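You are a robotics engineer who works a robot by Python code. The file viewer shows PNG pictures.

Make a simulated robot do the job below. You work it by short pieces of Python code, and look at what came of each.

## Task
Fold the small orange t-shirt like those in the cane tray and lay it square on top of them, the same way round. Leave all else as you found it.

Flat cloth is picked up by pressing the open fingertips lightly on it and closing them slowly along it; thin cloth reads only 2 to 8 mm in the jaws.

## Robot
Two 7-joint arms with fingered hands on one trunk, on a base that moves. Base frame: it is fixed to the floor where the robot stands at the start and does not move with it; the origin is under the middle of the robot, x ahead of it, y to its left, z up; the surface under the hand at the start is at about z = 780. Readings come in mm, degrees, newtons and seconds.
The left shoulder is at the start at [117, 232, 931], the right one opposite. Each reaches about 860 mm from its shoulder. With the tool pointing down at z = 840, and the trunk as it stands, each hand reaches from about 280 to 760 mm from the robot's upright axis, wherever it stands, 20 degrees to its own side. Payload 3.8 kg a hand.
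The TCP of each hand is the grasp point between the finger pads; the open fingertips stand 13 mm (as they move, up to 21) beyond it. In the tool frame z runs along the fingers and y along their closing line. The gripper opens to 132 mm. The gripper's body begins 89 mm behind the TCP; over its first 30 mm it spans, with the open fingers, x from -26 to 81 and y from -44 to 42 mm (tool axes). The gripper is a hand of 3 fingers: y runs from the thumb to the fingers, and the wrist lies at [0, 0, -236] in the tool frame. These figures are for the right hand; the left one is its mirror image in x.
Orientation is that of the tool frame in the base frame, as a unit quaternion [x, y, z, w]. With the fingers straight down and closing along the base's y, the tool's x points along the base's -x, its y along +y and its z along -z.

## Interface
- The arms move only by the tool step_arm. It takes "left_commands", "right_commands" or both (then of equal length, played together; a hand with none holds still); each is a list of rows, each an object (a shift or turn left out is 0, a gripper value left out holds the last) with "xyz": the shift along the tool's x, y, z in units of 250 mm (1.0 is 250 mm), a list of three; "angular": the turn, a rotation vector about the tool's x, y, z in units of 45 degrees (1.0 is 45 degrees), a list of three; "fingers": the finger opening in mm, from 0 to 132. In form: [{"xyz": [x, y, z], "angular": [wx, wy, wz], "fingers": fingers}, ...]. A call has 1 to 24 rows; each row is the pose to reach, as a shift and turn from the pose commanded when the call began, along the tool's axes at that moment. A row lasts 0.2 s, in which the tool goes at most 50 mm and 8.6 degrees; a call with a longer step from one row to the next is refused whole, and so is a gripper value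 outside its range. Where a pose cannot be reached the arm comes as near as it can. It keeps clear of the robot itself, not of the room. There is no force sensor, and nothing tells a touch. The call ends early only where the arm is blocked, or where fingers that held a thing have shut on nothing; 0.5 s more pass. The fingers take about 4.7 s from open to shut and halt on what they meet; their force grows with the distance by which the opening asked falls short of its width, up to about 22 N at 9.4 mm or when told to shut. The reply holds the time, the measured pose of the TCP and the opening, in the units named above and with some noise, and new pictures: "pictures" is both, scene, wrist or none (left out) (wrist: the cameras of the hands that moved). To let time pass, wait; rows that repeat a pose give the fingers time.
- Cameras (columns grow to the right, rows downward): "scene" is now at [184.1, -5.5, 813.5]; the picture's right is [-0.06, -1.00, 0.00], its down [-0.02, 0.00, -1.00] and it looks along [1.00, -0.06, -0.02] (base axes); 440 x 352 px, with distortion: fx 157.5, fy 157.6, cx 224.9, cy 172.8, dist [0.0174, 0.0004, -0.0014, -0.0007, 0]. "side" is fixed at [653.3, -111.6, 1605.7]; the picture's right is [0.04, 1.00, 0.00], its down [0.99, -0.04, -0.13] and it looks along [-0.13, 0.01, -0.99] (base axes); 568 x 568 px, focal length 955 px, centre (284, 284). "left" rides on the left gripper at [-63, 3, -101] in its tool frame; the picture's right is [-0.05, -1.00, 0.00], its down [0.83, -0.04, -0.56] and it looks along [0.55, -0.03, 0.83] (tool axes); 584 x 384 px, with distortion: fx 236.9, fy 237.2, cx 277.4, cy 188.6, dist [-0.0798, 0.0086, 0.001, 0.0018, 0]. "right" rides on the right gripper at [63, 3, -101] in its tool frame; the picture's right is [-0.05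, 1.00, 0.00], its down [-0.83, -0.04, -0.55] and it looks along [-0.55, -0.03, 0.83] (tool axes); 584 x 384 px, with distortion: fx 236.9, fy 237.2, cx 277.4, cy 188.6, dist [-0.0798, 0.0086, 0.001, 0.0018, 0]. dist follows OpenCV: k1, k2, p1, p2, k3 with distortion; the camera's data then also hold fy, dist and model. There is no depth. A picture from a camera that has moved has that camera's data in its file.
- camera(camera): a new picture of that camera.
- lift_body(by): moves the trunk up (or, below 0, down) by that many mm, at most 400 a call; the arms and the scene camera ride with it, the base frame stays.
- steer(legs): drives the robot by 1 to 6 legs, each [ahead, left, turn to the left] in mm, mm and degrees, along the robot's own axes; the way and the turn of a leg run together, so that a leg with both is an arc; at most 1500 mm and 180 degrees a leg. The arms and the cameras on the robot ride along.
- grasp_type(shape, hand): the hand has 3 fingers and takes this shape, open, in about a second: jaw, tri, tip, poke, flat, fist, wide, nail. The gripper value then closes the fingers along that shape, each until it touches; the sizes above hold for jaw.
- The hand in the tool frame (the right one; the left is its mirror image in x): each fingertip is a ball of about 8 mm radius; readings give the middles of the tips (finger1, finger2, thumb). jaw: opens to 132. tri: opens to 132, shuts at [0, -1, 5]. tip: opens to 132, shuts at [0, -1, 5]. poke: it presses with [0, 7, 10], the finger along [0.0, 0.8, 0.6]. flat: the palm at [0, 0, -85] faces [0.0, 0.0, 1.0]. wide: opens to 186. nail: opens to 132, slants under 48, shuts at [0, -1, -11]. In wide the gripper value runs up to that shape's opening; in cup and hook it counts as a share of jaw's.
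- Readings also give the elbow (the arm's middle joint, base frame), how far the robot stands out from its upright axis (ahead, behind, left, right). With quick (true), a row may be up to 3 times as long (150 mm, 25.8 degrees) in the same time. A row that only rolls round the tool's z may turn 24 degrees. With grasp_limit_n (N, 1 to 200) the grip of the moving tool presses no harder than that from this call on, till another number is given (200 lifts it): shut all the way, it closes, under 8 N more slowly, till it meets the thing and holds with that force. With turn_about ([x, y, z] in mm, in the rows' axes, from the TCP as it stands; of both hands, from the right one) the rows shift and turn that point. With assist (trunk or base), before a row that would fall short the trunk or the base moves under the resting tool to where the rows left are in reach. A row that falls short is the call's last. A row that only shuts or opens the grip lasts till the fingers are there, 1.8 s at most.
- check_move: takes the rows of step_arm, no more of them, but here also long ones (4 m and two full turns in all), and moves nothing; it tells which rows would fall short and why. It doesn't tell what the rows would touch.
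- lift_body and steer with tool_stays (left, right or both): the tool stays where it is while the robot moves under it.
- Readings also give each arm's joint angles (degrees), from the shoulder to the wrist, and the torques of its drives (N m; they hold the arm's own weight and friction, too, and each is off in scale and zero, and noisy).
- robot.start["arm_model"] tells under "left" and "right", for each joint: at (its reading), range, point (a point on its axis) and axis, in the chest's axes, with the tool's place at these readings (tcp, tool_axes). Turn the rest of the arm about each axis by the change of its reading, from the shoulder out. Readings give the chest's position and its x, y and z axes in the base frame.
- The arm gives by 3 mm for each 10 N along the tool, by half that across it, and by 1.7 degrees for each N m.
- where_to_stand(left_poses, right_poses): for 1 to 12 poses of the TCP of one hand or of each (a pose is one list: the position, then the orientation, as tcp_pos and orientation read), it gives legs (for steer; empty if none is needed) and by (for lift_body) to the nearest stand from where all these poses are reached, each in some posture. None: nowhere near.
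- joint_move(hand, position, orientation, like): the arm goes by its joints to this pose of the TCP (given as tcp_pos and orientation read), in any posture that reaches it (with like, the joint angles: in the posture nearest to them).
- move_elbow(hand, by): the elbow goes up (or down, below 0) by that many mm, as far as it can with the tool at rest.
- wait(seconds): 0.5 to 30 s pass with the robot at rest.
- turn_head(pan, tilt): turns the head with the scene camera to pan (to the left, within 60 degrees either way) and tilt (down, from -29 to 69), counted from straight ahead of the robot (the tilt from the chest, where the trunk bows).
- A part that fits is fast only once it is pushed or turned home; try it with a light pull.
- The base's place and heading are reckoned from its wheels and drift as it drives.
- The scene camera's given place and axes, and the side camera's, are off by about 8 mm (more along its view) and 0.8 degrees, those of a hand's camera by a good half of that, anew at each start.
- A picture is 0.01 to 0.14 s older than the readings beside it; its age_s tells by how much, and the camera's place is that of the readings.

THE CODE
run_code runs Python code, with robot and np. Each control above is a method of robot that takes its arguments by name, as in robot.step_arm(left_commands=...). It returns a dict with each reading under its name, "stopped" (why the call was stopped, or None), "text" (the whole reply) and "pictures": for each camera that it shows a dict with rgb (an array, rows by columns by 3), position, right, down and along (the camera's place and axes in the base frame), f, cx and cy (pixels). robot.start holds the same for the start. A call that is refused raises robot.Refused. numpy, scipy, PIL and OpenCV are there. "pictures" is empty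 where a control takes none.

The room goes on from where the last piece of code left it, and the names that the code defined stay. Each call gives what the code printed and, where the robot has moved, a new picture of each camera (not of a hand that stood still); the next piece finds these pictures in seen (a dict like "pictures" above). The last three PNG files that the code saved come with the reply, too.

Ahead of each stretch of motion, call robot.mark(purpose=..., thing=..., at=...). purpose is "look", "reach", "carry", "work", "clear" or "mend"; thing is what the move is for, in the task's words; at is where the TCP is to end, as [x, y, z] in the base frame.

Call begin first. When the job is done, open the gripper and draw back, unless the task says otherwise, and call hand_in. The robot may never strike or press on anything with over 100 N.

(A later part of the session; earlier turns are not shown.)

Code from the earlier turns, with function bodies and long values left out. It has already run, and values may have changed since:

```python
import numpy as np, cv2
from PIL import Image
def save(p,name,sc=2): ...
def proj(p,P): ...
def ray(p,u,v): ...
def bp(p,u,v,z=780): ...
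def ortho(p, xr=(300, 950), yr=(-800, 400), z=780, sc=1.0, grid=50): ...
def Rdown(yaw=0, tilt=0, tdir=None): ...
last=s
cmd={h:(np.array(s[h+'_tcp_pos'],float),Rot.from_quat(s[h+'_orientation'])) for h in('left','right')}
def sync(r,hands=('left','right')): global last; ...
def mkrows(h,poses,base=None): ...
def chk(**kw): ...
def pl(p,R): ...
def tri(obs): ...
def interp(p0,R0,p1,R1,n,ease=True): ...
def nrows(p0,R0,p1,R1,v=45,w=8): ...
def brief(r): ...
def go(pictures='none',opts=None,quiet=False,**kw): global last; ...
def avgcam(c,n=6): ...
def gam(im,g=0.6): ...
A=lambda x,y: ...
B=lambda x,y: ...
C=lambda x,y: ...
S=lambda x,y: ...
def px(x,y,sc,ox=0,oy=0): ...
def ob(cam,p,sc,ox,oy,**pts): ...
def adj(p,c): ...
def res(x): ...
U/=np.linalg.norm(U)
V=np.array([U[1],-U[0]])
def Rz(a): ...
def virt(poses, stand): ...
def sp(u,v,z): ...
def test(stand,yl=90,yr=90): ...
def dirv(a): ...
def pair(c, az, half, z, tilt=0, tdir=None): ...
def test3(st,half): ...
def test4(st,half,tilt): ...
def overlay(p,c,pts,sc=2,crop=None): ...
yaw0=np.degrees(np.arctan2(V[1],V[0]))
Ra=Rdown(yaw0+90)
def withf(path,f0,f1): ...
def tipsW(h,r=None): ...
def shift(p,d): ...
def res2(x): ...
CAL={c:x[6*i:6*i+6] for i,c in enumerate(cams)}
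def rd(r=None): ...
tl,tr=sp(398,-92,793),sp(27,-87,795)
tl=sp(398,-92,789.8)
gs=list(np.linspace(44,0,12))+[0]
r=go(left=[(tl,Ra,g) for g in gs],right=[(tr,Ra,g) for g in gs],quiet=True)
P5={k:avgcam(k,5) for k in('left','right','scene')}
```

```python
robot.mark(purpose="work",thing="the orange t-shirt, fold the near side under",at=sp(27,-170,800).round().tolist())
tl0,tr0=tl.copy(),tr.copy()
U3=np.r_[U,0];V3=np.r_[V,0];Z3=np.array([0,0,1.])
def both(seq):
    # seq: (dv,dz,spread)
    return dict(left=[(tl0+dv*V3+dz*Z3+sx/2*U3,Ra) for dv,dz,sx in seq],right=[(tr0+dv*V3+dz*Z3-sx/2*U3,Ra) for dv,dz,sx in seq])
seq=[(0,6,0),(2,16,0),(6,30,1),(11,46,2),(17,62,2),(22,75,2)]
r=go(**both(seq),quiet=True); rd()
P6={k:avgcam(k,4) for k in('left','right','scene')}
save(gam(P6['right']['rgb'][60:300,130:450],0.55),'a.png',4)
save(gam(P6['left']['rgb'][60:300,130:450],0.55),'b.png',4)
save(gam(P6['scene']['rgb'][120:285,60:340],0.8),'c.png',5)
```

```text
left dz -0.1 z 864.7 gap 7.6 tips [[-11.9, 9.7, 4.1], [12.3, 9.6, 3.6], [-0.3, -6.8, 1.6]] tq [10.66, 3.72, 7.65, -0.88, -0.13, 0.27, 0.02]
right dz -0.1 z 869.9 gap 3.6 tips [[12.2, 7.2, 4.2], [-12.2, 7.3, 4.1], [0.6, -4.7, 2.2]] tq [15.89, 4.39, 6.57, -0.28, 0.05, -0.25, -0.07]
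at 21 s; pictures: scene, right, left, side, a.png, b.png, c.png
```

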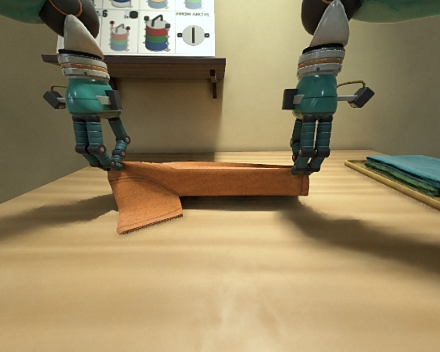

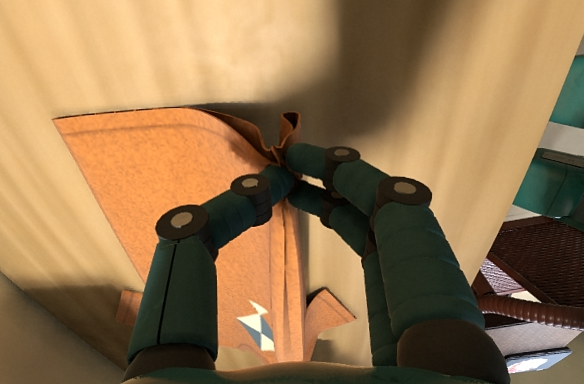

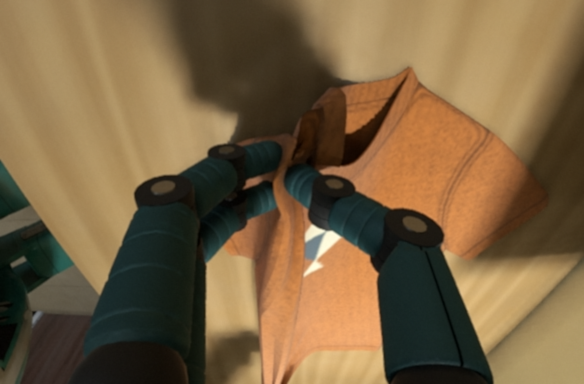

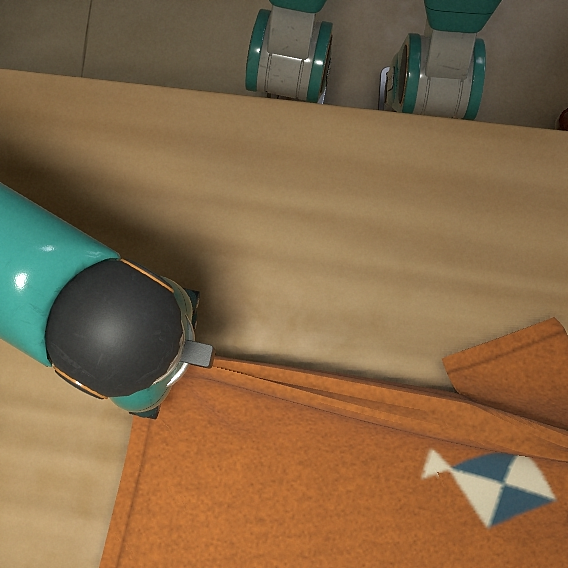

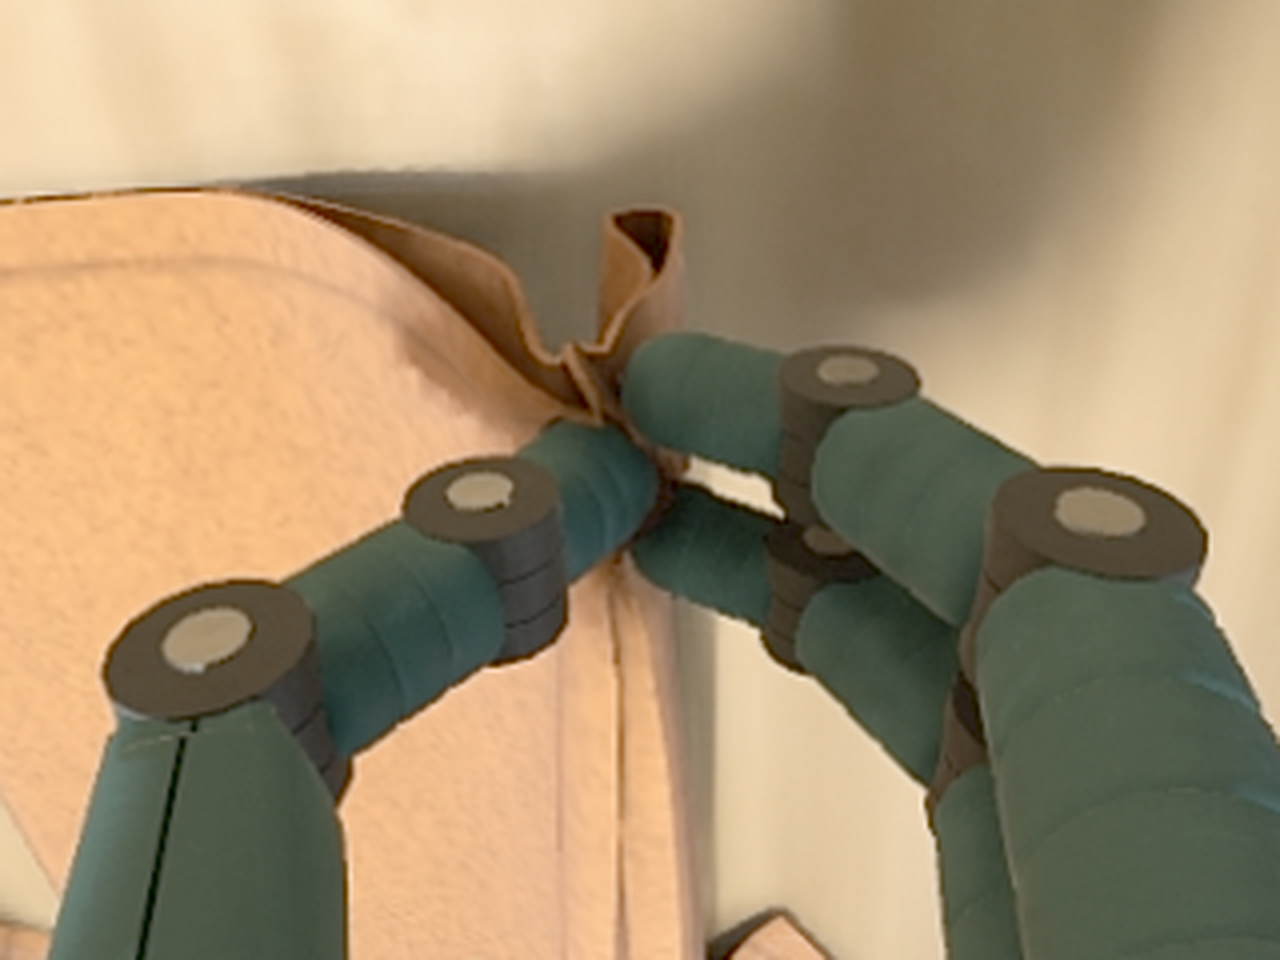

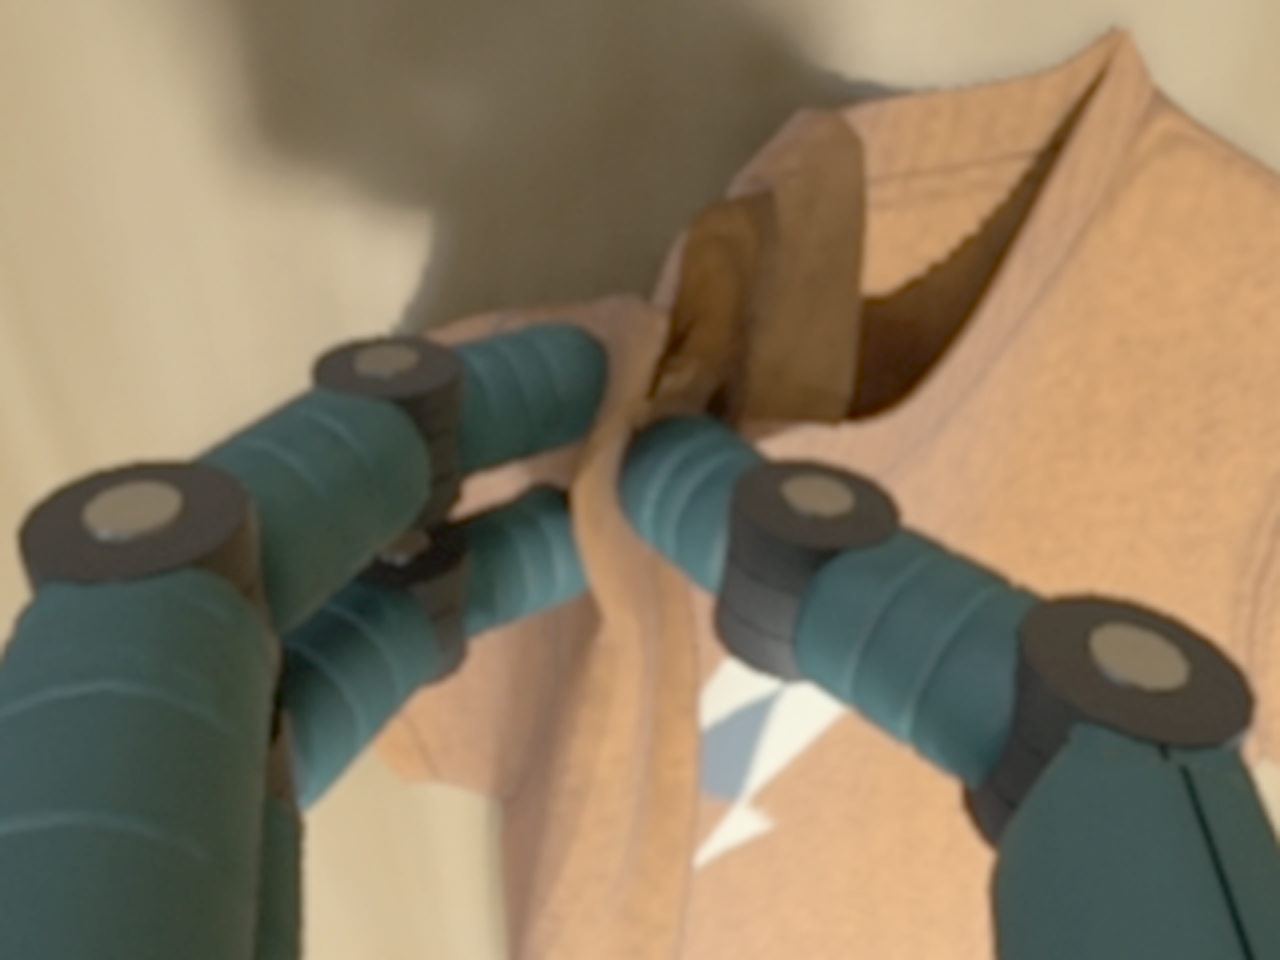

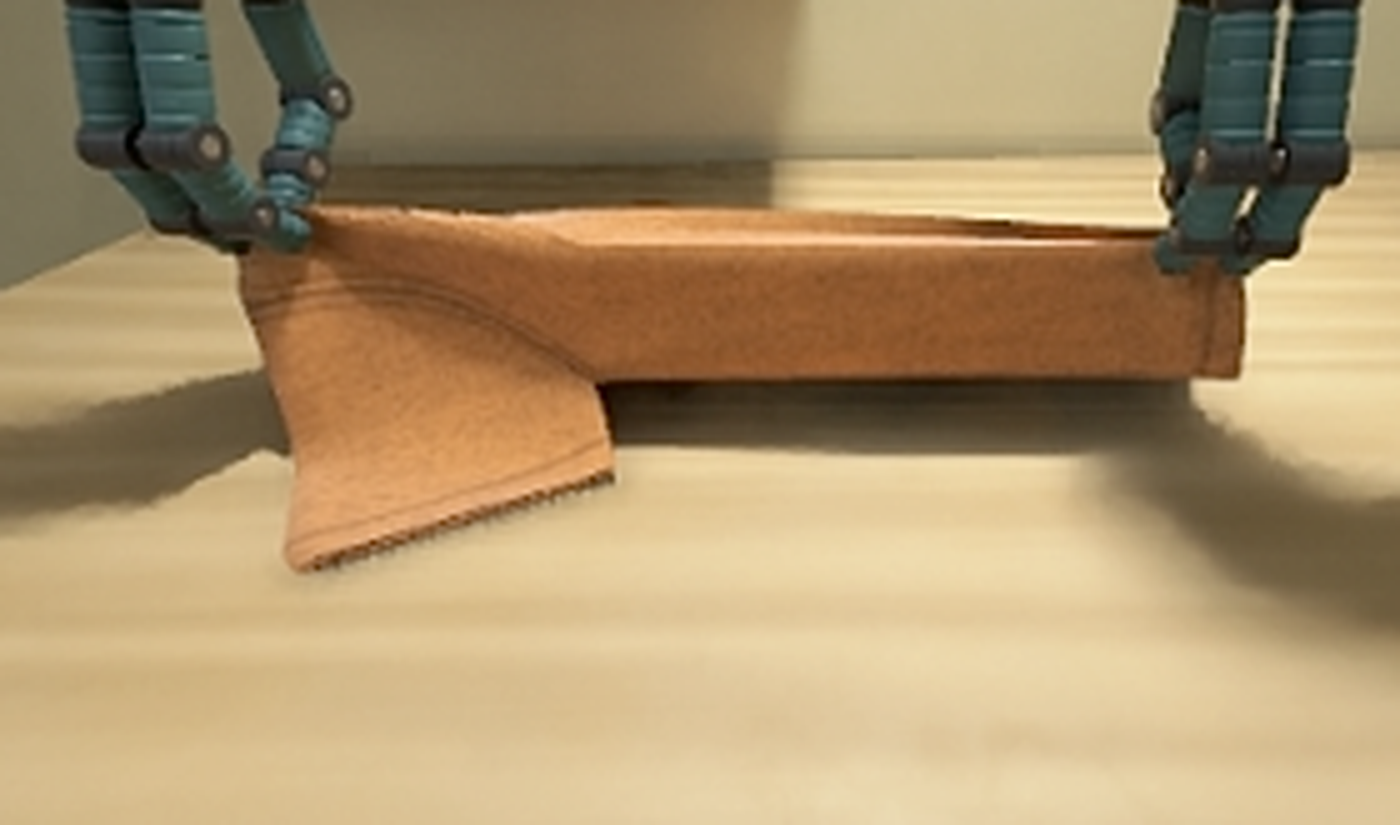

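```python
seq=[(27,88,2),(33,106,3),(39,126,3),(44,145,3),(47,159,3),(48,166,3)]
r=go(**both(seq),quiet=True); rd()
P7={k:avgcam(k,3) for k in('left','right','scene')}
save(gam(P7['scene']['rgb'][80:260,60:340],0.8),'c.png',5)
```

```text
left dz -0.3 z 955.5 gap 7.6 tips [[-11.9, 9.7, 4.1], [12.3, 9.6, 3.6], [-0.3, -6.8, 1.6]] tq [11.71, 3.26, 8.18, -1.58, -0.22, 0.21, 0.04]
right dz -0.3 z 960.7 gap 3.6 tips [[12.2, 7.2, 4.2], [-12.2, 7.3, 4.1], [0.6, -4.7, 2.2]] tq [16.61, 4.96, 6.4, -0.37, -0.06, -0.19, 0.02]
at 24 s; pictures: scene, right, left, side, c.png
```

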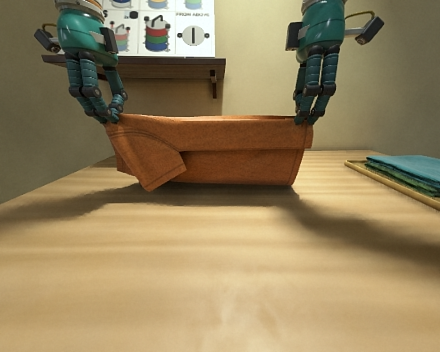

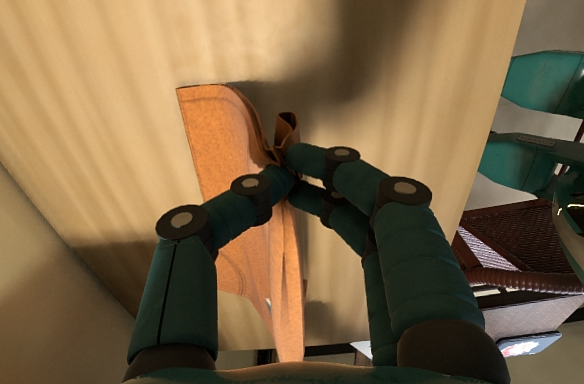

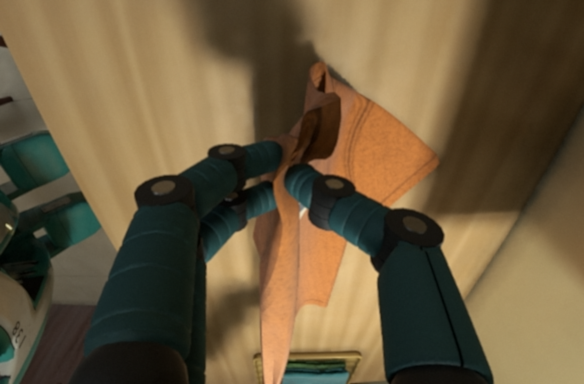

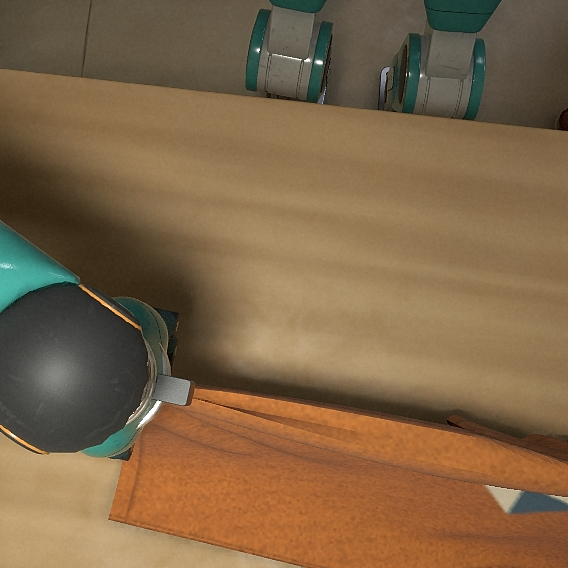

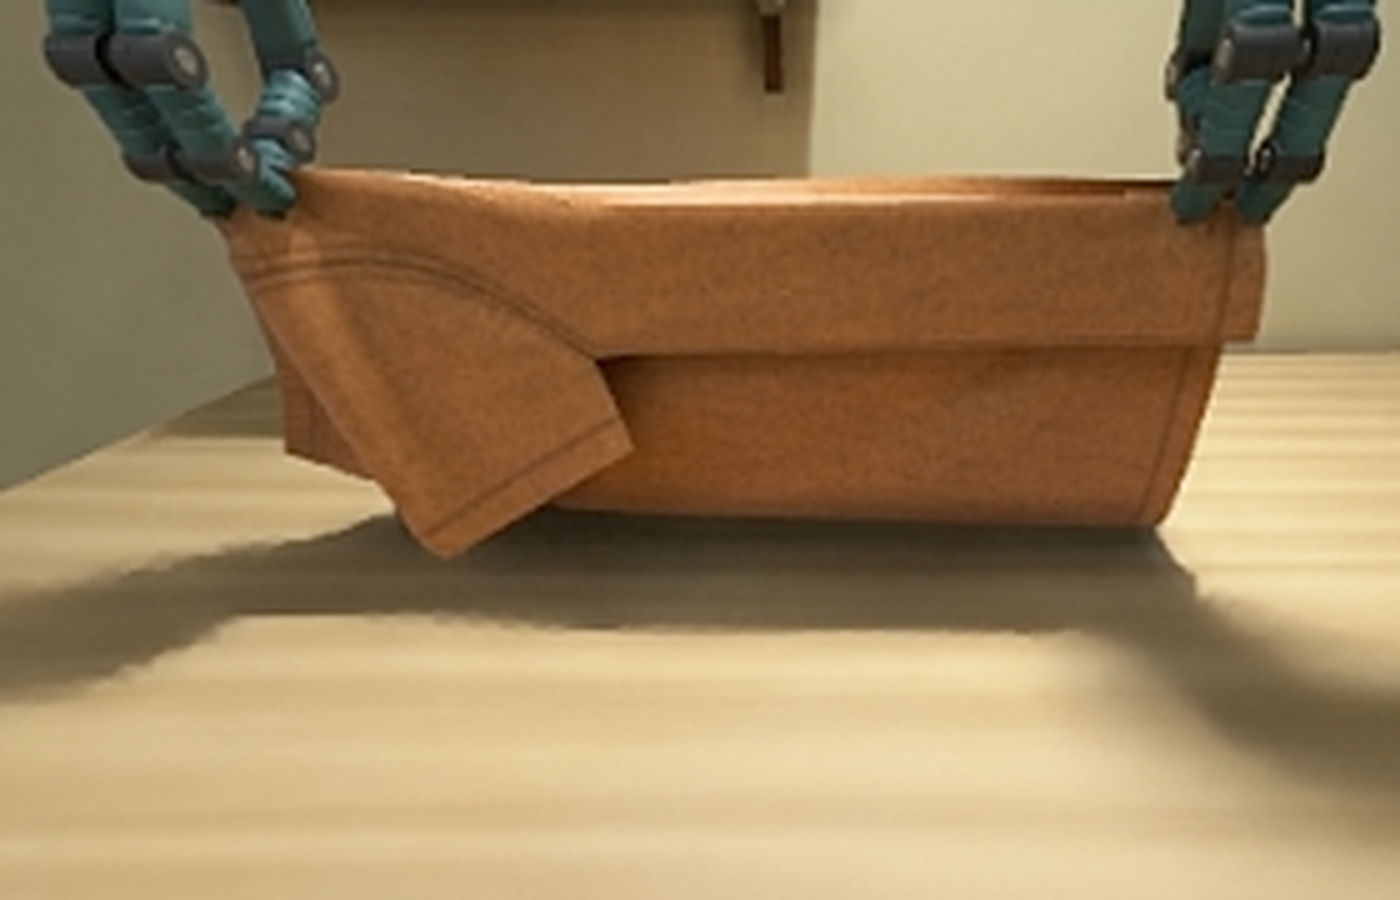

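```python
pl0,pr0=cmd['left'][0].copy(),cmd['right'][0].copy()
prof=[(4,165),(14,159),(30,146),(48,130),(65,112),(81,94),(96,77),(110,63),(124,52),(138,41),(150,31),(160,22),(167,15),(170,12)]
def lay1():
    L=[];Rr=[]
    for sdist,dz in prof:
        f=sdist/170; ang=4.0*f; til=20*min(1,f/0.55)
        pr=np.r_[pr0[:2]-sdist*V,tr0[2]+dz]
        d=Rz(ang).apply(np.r_[(pl0-pr0)[:2],0])
        pl_=np.r_[pr[:2]+d[:2],tl0[2]+dz]
        R=Rdown(yaw0+90+ang,til,yaw0+ang)
        L.append((pl_,R));Rr.append((pr,R))
    return dict(left=L,right=Rr)
mv=lay1(); t=chk(**mv); print(t, mv['left'][-1][0],mv['right'][-1][0])
if 'every row' in t:
    r=go(**mv); rd()
    P8={k:avgcam(k,3) for k in('left','right','scene')}
    save(gam(P8['right']['rgb'][40:340,60:460],0.6),'a.png',3)
    save(gam(P8['left']['rgb'][40:340,130:530],0.6),'b.png',3)
```

```text
left hand would fall short: row 11, 12, 13, 14 (row 11: joint 4, 6 at its end (1 is at the shoulder); short by 9.0 mm and 0.0 degrees; another posture of the arm reaches the last pose; with assist the robot looks for a place from which the rows are in reach)
left fingertips at the last pose, as now bent (base frame): [[524.0, 215.0, 794.0], [521.0, 191.0, 795.0], [537.0, 201.0, 802.0]]
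right fingertips at the last pose, as now bent (base frame): [[458.0, -178.0, 801.0], [462.0, -154.0, 801.0], [470.0, -168.0, 807.0]] [529.85723741 201.7842777  801.8       ] [ 465.87389805 -166.73591481  807.        ]
at 24 s; pictures: scene, side
```

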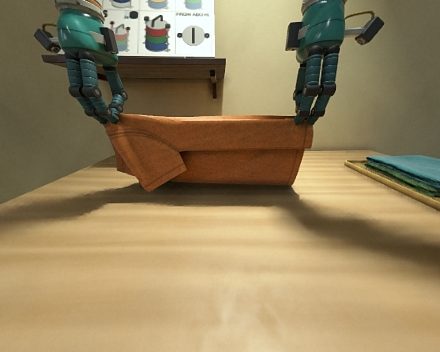

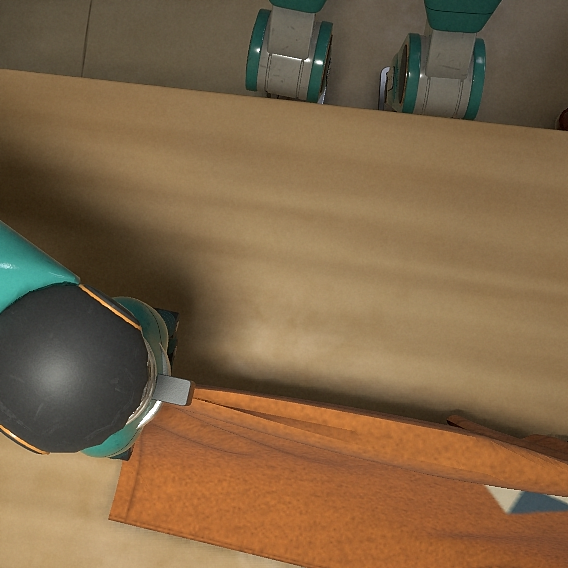

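```python
def lay1(angm,tilm,tot=170):
    L=[];Rr=[]
    for sdist,dz in prof:
        f=sdist/170; ang=angm*f; til=tilm*min(1,f/0.55)
        pr=np.r_[pr0[:2]-f*tot*V,tr0[2]+dz]
        d=Rz(ang).apply(np.r_[(pl0-pr0)[:2],0])
        pl_=np.r_[pr[:2]+d[:2],tl0[2]+dz]
        R=Rdown(yaw0+90+ang,til,yaw0+ang)
        L.append((pl_,R));Rr.append((pr,R))
    return dict(left=L,right=Rr)
for a in [(4,10),(4,5),(2,12),(0,15),(0,12),(0,20),(2,15,160)]:
    print(a,chk(**lay1(*a)).split('\n')[:-2])
```

```text
(4, 10) ['every row is in reach']
(4, 5) ['every row is in reach']
(2, 12) ['every row is in reach']
(0, 15) ['every row is in reach']
(0, 12) ['every row is in reach']
(0, 20) ['every row is in reach']
(2, 15, 160) ['every row is in reach']
at 24 s; pictures: scene, side
```

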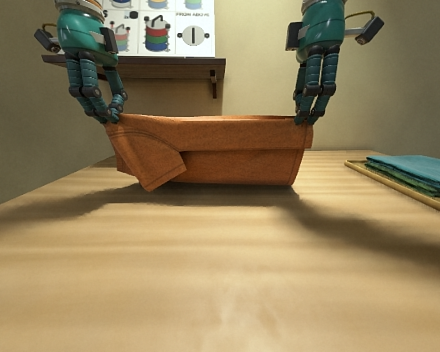

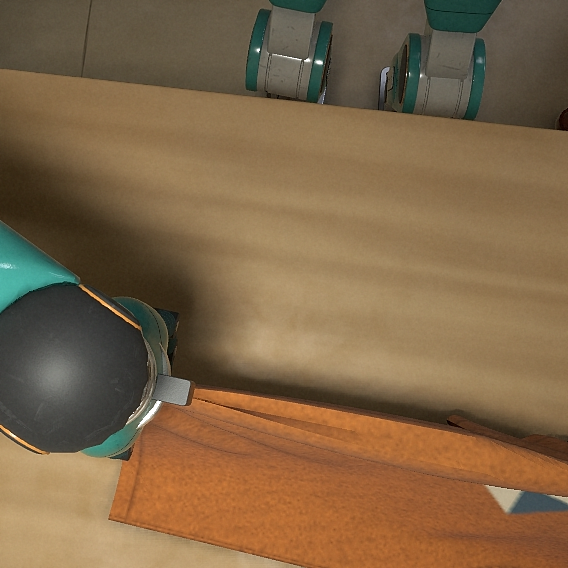

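```python
mv=lay1(0,15)
r=go(**mv); rd()
P8={k:avgcam(k,3) for k in('left','right','scene')}
save(gam(P8['right']['rgb'][40:340,60:460],0.6),'a.png',3)
save(gam(P8['left']['rgb'][40:340,130:530],0.6),'b.png',3)
```

```text
t 27.0 stopped None
left [555.7, 196.4, 801.9] cmd [555.4 196.4 801.8] gap 7.0 q [90.1, 86.4, -89.1, 142.1, -122.4, 65.5, 81.0] elb [465.0, 486.0, 1146.1]
right [465.2, -167.0, 807.2] cmd [ 465.9 -166.7  807. ] gap 3.6 q [87.1, 57.5, -77.6, 141.8, 57.7, -91.1, -71.2] elb [399.0, -449.0, 1063.0]
chest [169.2, 15.8, 1115.5] base [140.6, 22.1, -10.0]
["left joints allow a turn about the tool's z of: [270.0, -90.0]", "right joints allow a turn about the tool's z of: [260.0, -150.0]"]
left dz 0.1 z 801.9 gap 7.0 tips [[-12.3, 8.9, 4.0], [12.3, 9.6, 3.6], [-0.1, -8.1, 2.3]] tq [6.36, 4.61, 5.77, 1.92, -0.42, 0.11, 0.01]
right dz 0.2 z 807.2 gap 3.6 tips [[12.2, 7.2, 4.2], [-12.2, 7.3, 4.1], [0.6, -4.7, 2.2]] tq [10.89, 3.76, 4.47, 1.57, -0.11, -0.26, -0.01]
at 27 s; pictures: scene, right, left, side, a.png, b.png
```

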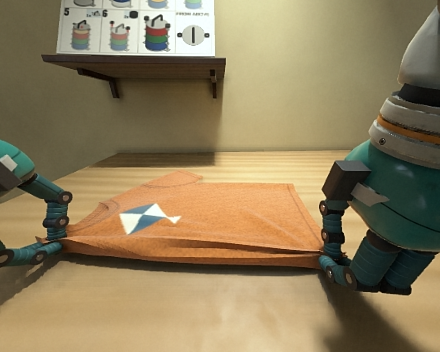

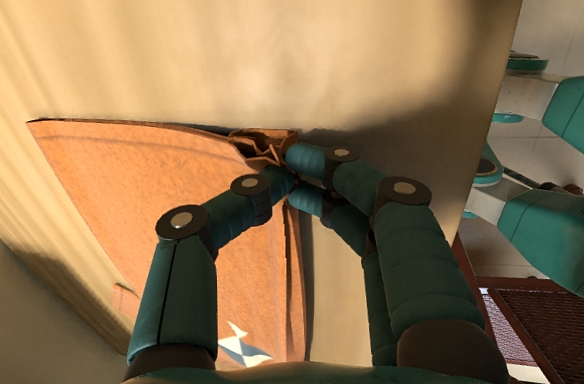

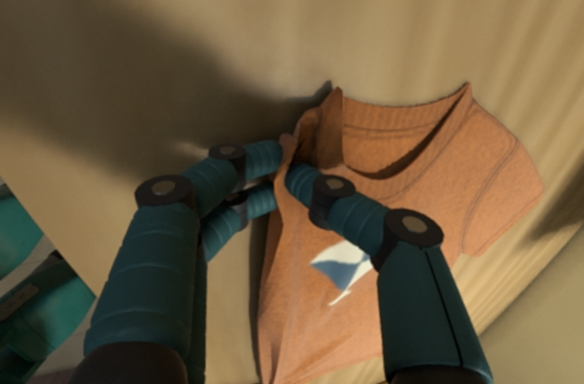

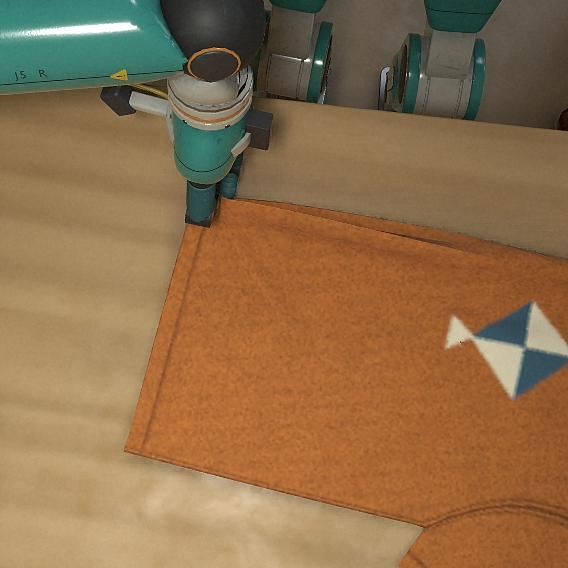

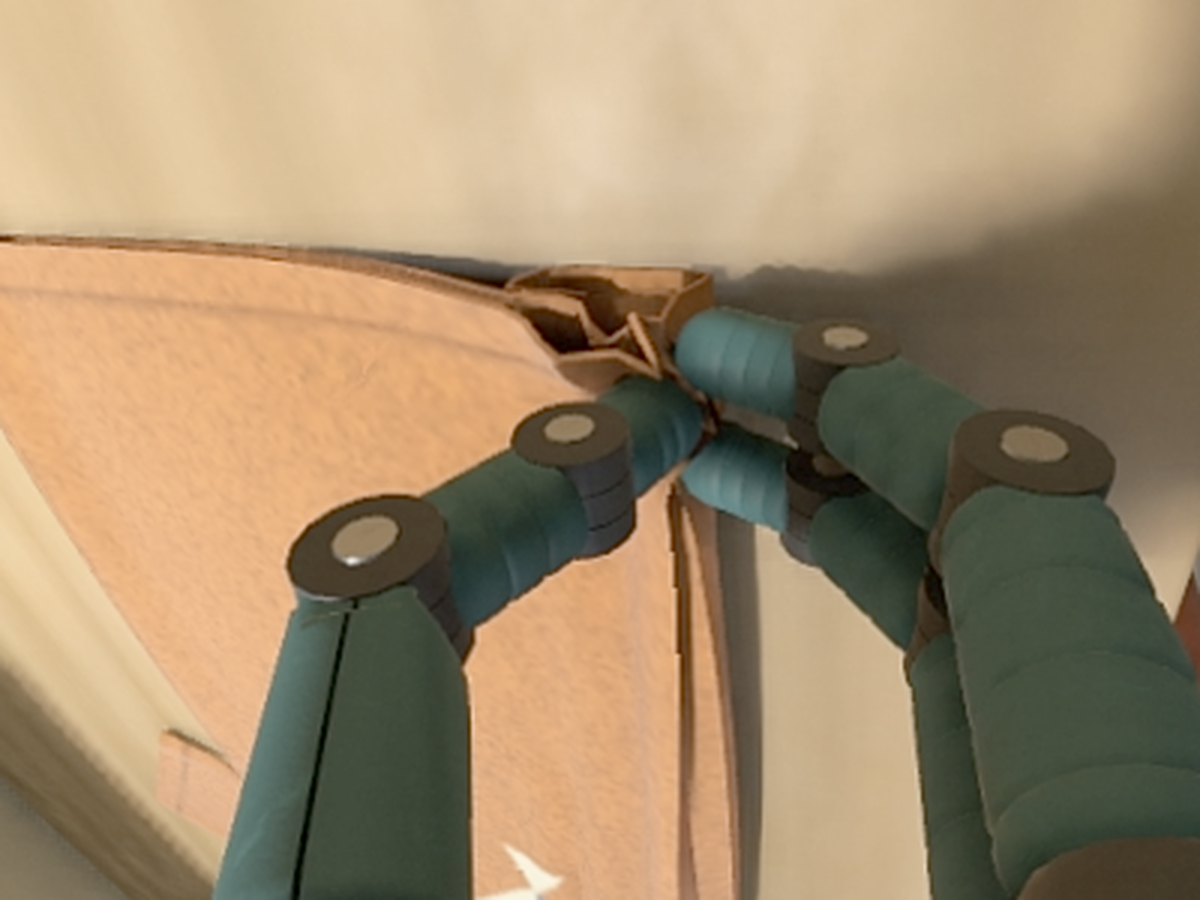

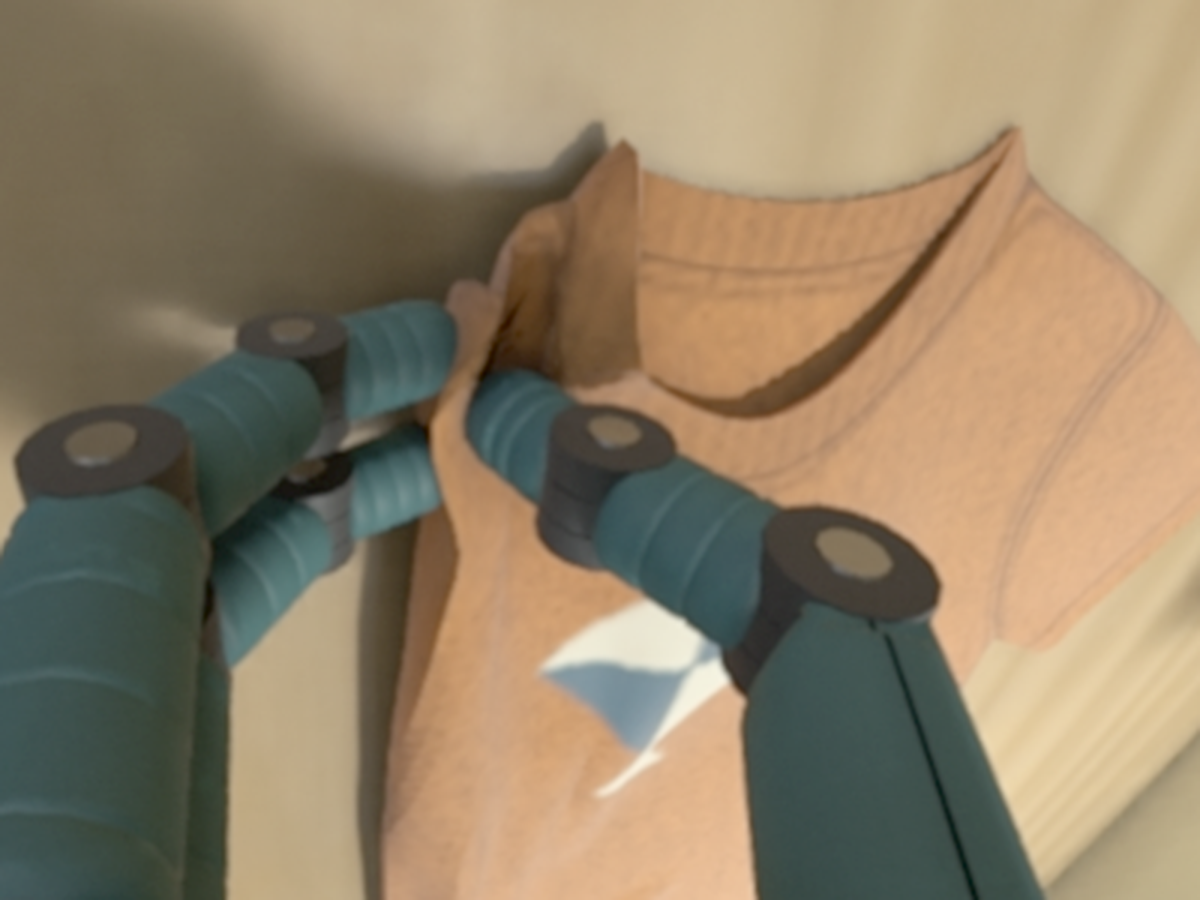

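```python
robot.mark(purpose="clear",thing="the orange t-shirt, near fold",at=(cmd['right'][0]+70*V3+[0,0,60]).round().tolist())
pl1,pr1=cmd['left'][0].copy(),cmd['right'][0].copy()
seq=[(-1,0,14,9),(-3,0,12,15),(-5,0,10,21),(-7,0,8,27),(-9,1,6,33),(-10,3,4,39),(-10,8,2,44),(-9,18,1,48),(-4,32,0,48),(10,46,0,48),(35,56,0,48),(62,60,0,48),(80,60,0,48)]
mv={h:[(p+dv*V3+dz*Z3,Rdown(yaw0+90,til,yaw0),g) for dv,dz,til,g in seq] for h,p in(('left',pl1),('right',pr1))}
t=chk(**mv); print(t)
if 'every row' in t:
    r=go(**mv)
```

```text
every row is in reach
left fingertips at the last pose, as now bent (base frame): [[627.0, 190.0, 858.0], [621.0, 167.0, 858.0], [640.0, 174.0, 860.0]]
right fingertips at the last pose, as now bent (base frame): [[533.0, -197.0, 863.0], [539.0, -174.0, 863.0], [547.0, -188.0, 865.0]]
t 30.2 stopped None
left [633.0, 176.4, 861.2] cmd [632.8 176.2 861.8] gap 47.9 q [104.0, 77.5, -85.8, 115.2, -86.1, 75.8, 55.6] elb [507.1, 437.9, 1169.1]
right [542.4, -186.6, 866.4] cmd [ 543.3 -186.9  867. ] gap 47.9 q [94.5, 60.4, -67.7, 117.6, 87.7, -89.3, -97.7] elb [403.0, -451.9, 1106.9]
chest [169.5, 15.8, 1114.8] base [140.6, 22.1, -10.0]
["left joints allow a turn about the tool's z of: [220.0, -110.0]", "right joints allow a turn about the tool's z of: [270.0, -70.0]"]
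at 30 s; pictures: scene, right, left, side
```

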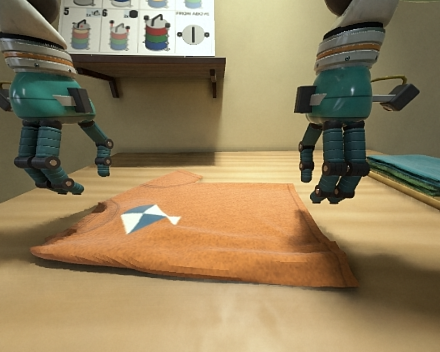

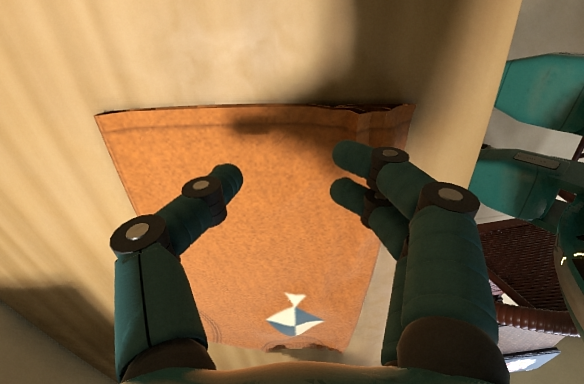

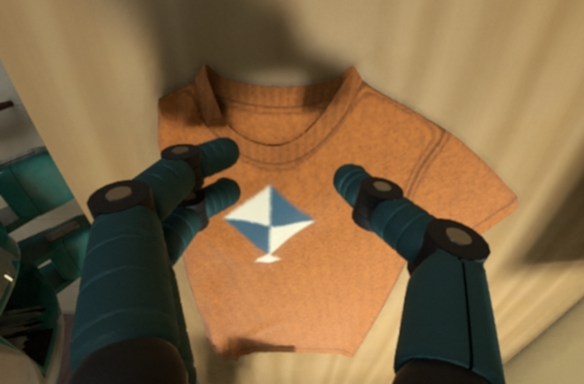

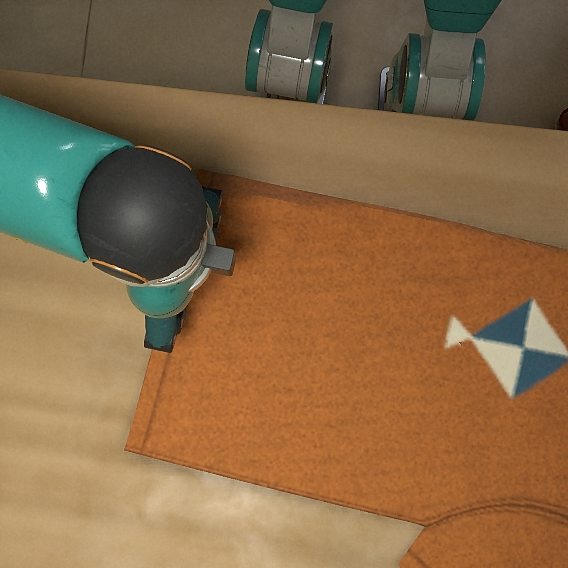

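```python
P9={k:avgcam(k,4) for k in('left','right','scene','side')}
def cal(k,p): return adj(p,CAL[k])
for k,n in(('side','a'),('left','b'),('right','c')):
    p=cal(k,P9[k]); p['rgb']=gam(p['rgb'],0.8)
    Image.fromarray(ortho(p,xr=(380,880),yr=(-300,300),z=787,sc=2.2)).save(n+'.png')
```

```text
at 30 s; pictures: a.png, b.png, c.png
```

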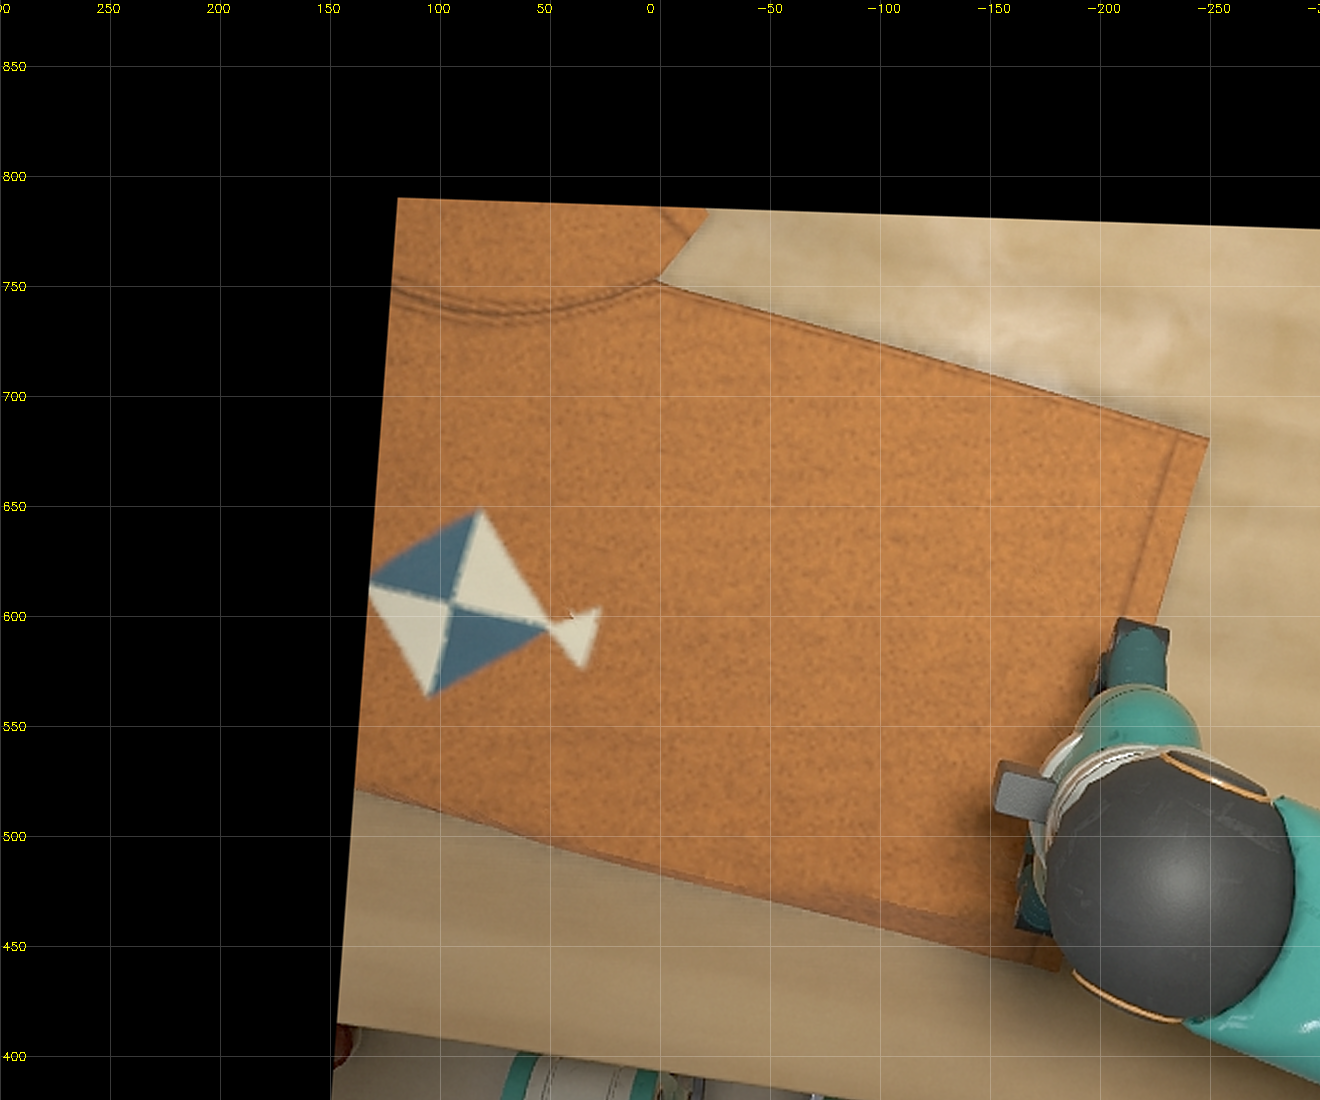

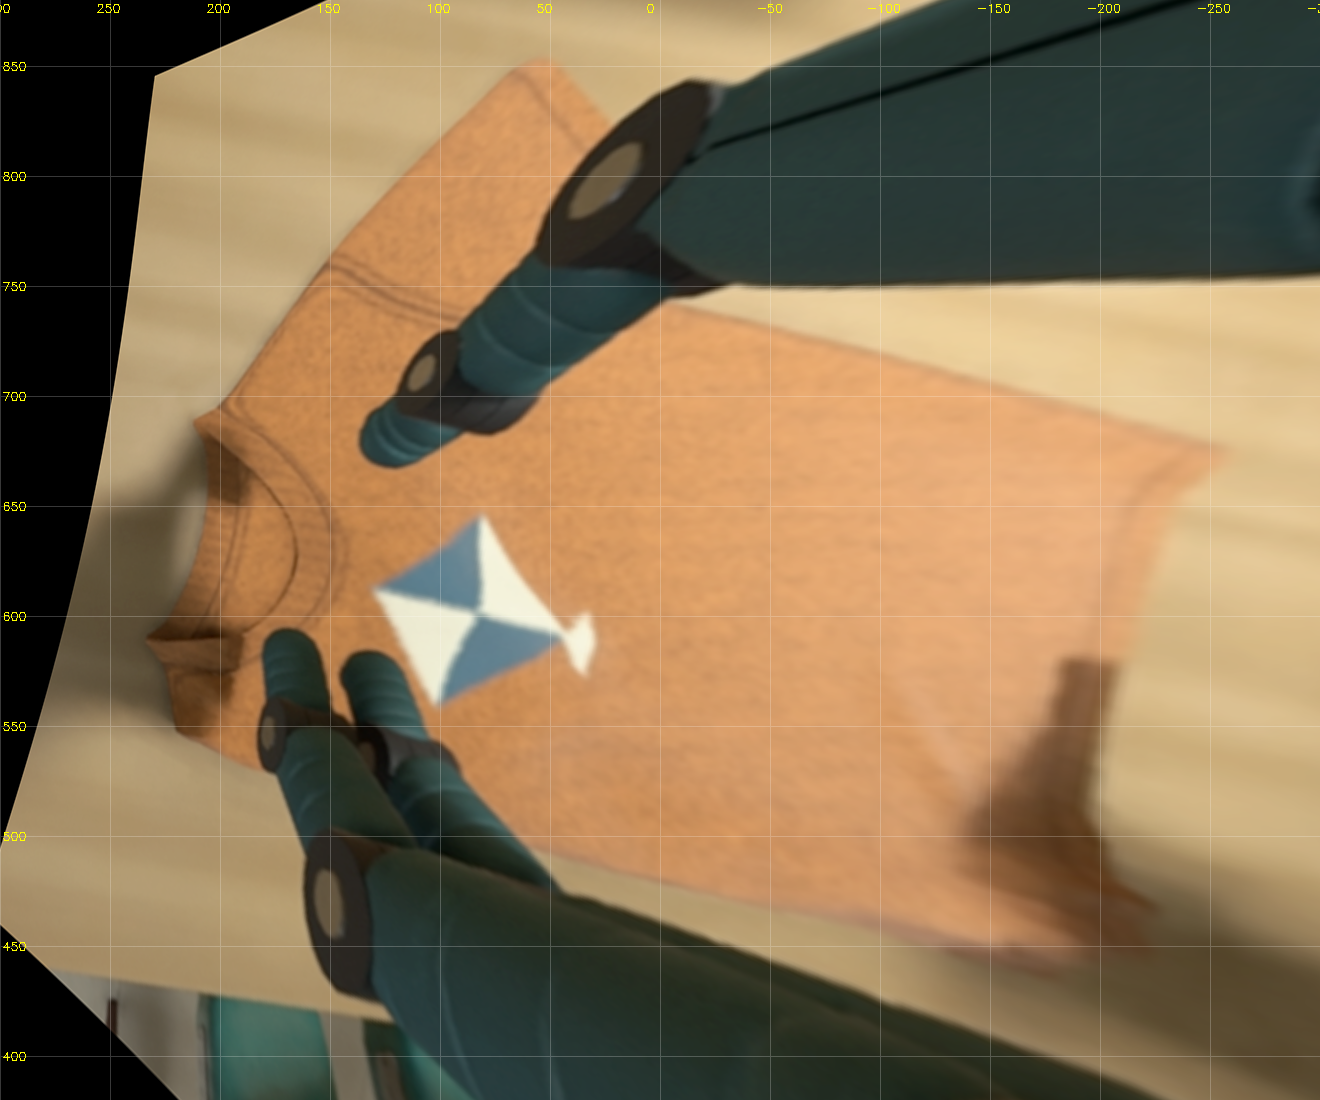

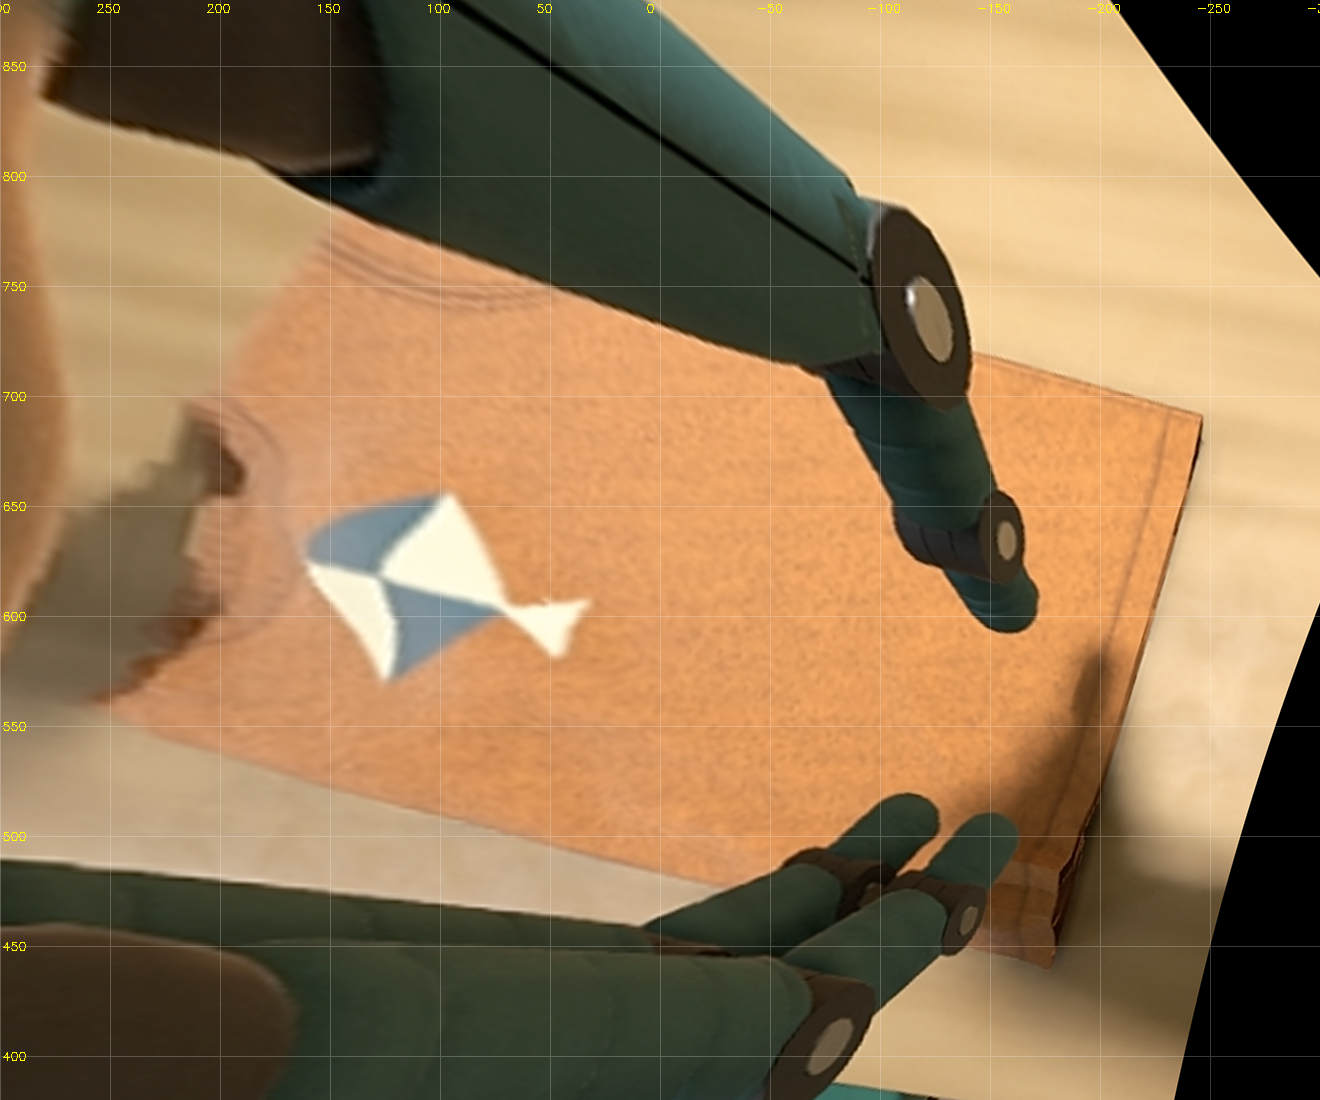

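```python
O=np.array([521.3,-204.3]); yaw0=-15.8; V=dirv(yaw0)[:2]; U=dirv(yaw0+90)[:2]; U3=np.r_[U,0];V3=np.r_[V,0]
Ra=Rdown(yaw0+90)
tl,tr=sp(392,78,812),sp(29,86,816)
robot.mark(purpose="reach",thing="the orange t-shirt, far side at shoulder and hem",at=sp(29,86,795).round().tolist())
r=go(left=withf(interp(*cmd['left'],tl,Ra,5),45,45),right=withf(interp(*cmd['right'],tr,Ra,5),45,45))
P10={k:avgcam(k,4) for k in('left','right')}
def local(h,p,z,n,half=130,sc=4):
    c=cmd[h][0]; q=cal(h,p); q['rgb']=gam(q['rgb'],0.7)
    xr=(int(c[0])-half,int(c[0])+half); yr=(int(c[1])-half,int(c[1])+half)
    im=ortho(q,xr=xr,yr=yr,z=z,sc=sc)
    for t in list(tipsW(h))+[np.array(last[h+'_tcp_pos'])]:
        cv2.circle(im,(int((yr[1]-t[1])*sc),int((xr[1]-t[0])*sc)),int(4*sc),(255,0,0),1)
    Image.fromarray(im).save(n)
local('left',P10['left'],783,'a.png'); local('right',P10['right'],786,'b.png')
```

```text
t 31.7 stopped None
left [703.3, 151.8, 811.5] cmd [703.1 151.7 812. ] gap 45.9 q [100.1, 65.1, -86.4, 95.0, -87.6, 73.6, 46.0] elb [543.0, 388.9, 1131.8]
right [611.2, -199.8, 815.5] cmd [ 611.9 -199.8  816. ] gap 44.8 q [92.8, 54.0, -71.6, 99.6, 83.4, -84.8, -108.7] elb [422.1, -428.1, 1083.0]
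chest [169.4, 15.7, 1114.8] base [140.6, 22.1, -10.0]
["left joints allow a turn about the tool's z of: [210.0, -120.0]", "right joints allow a turn about the tool's z of: [280.0, -60.0]"]
at 32 s; pictures: scene, right, left, side, a.png, b.png
```

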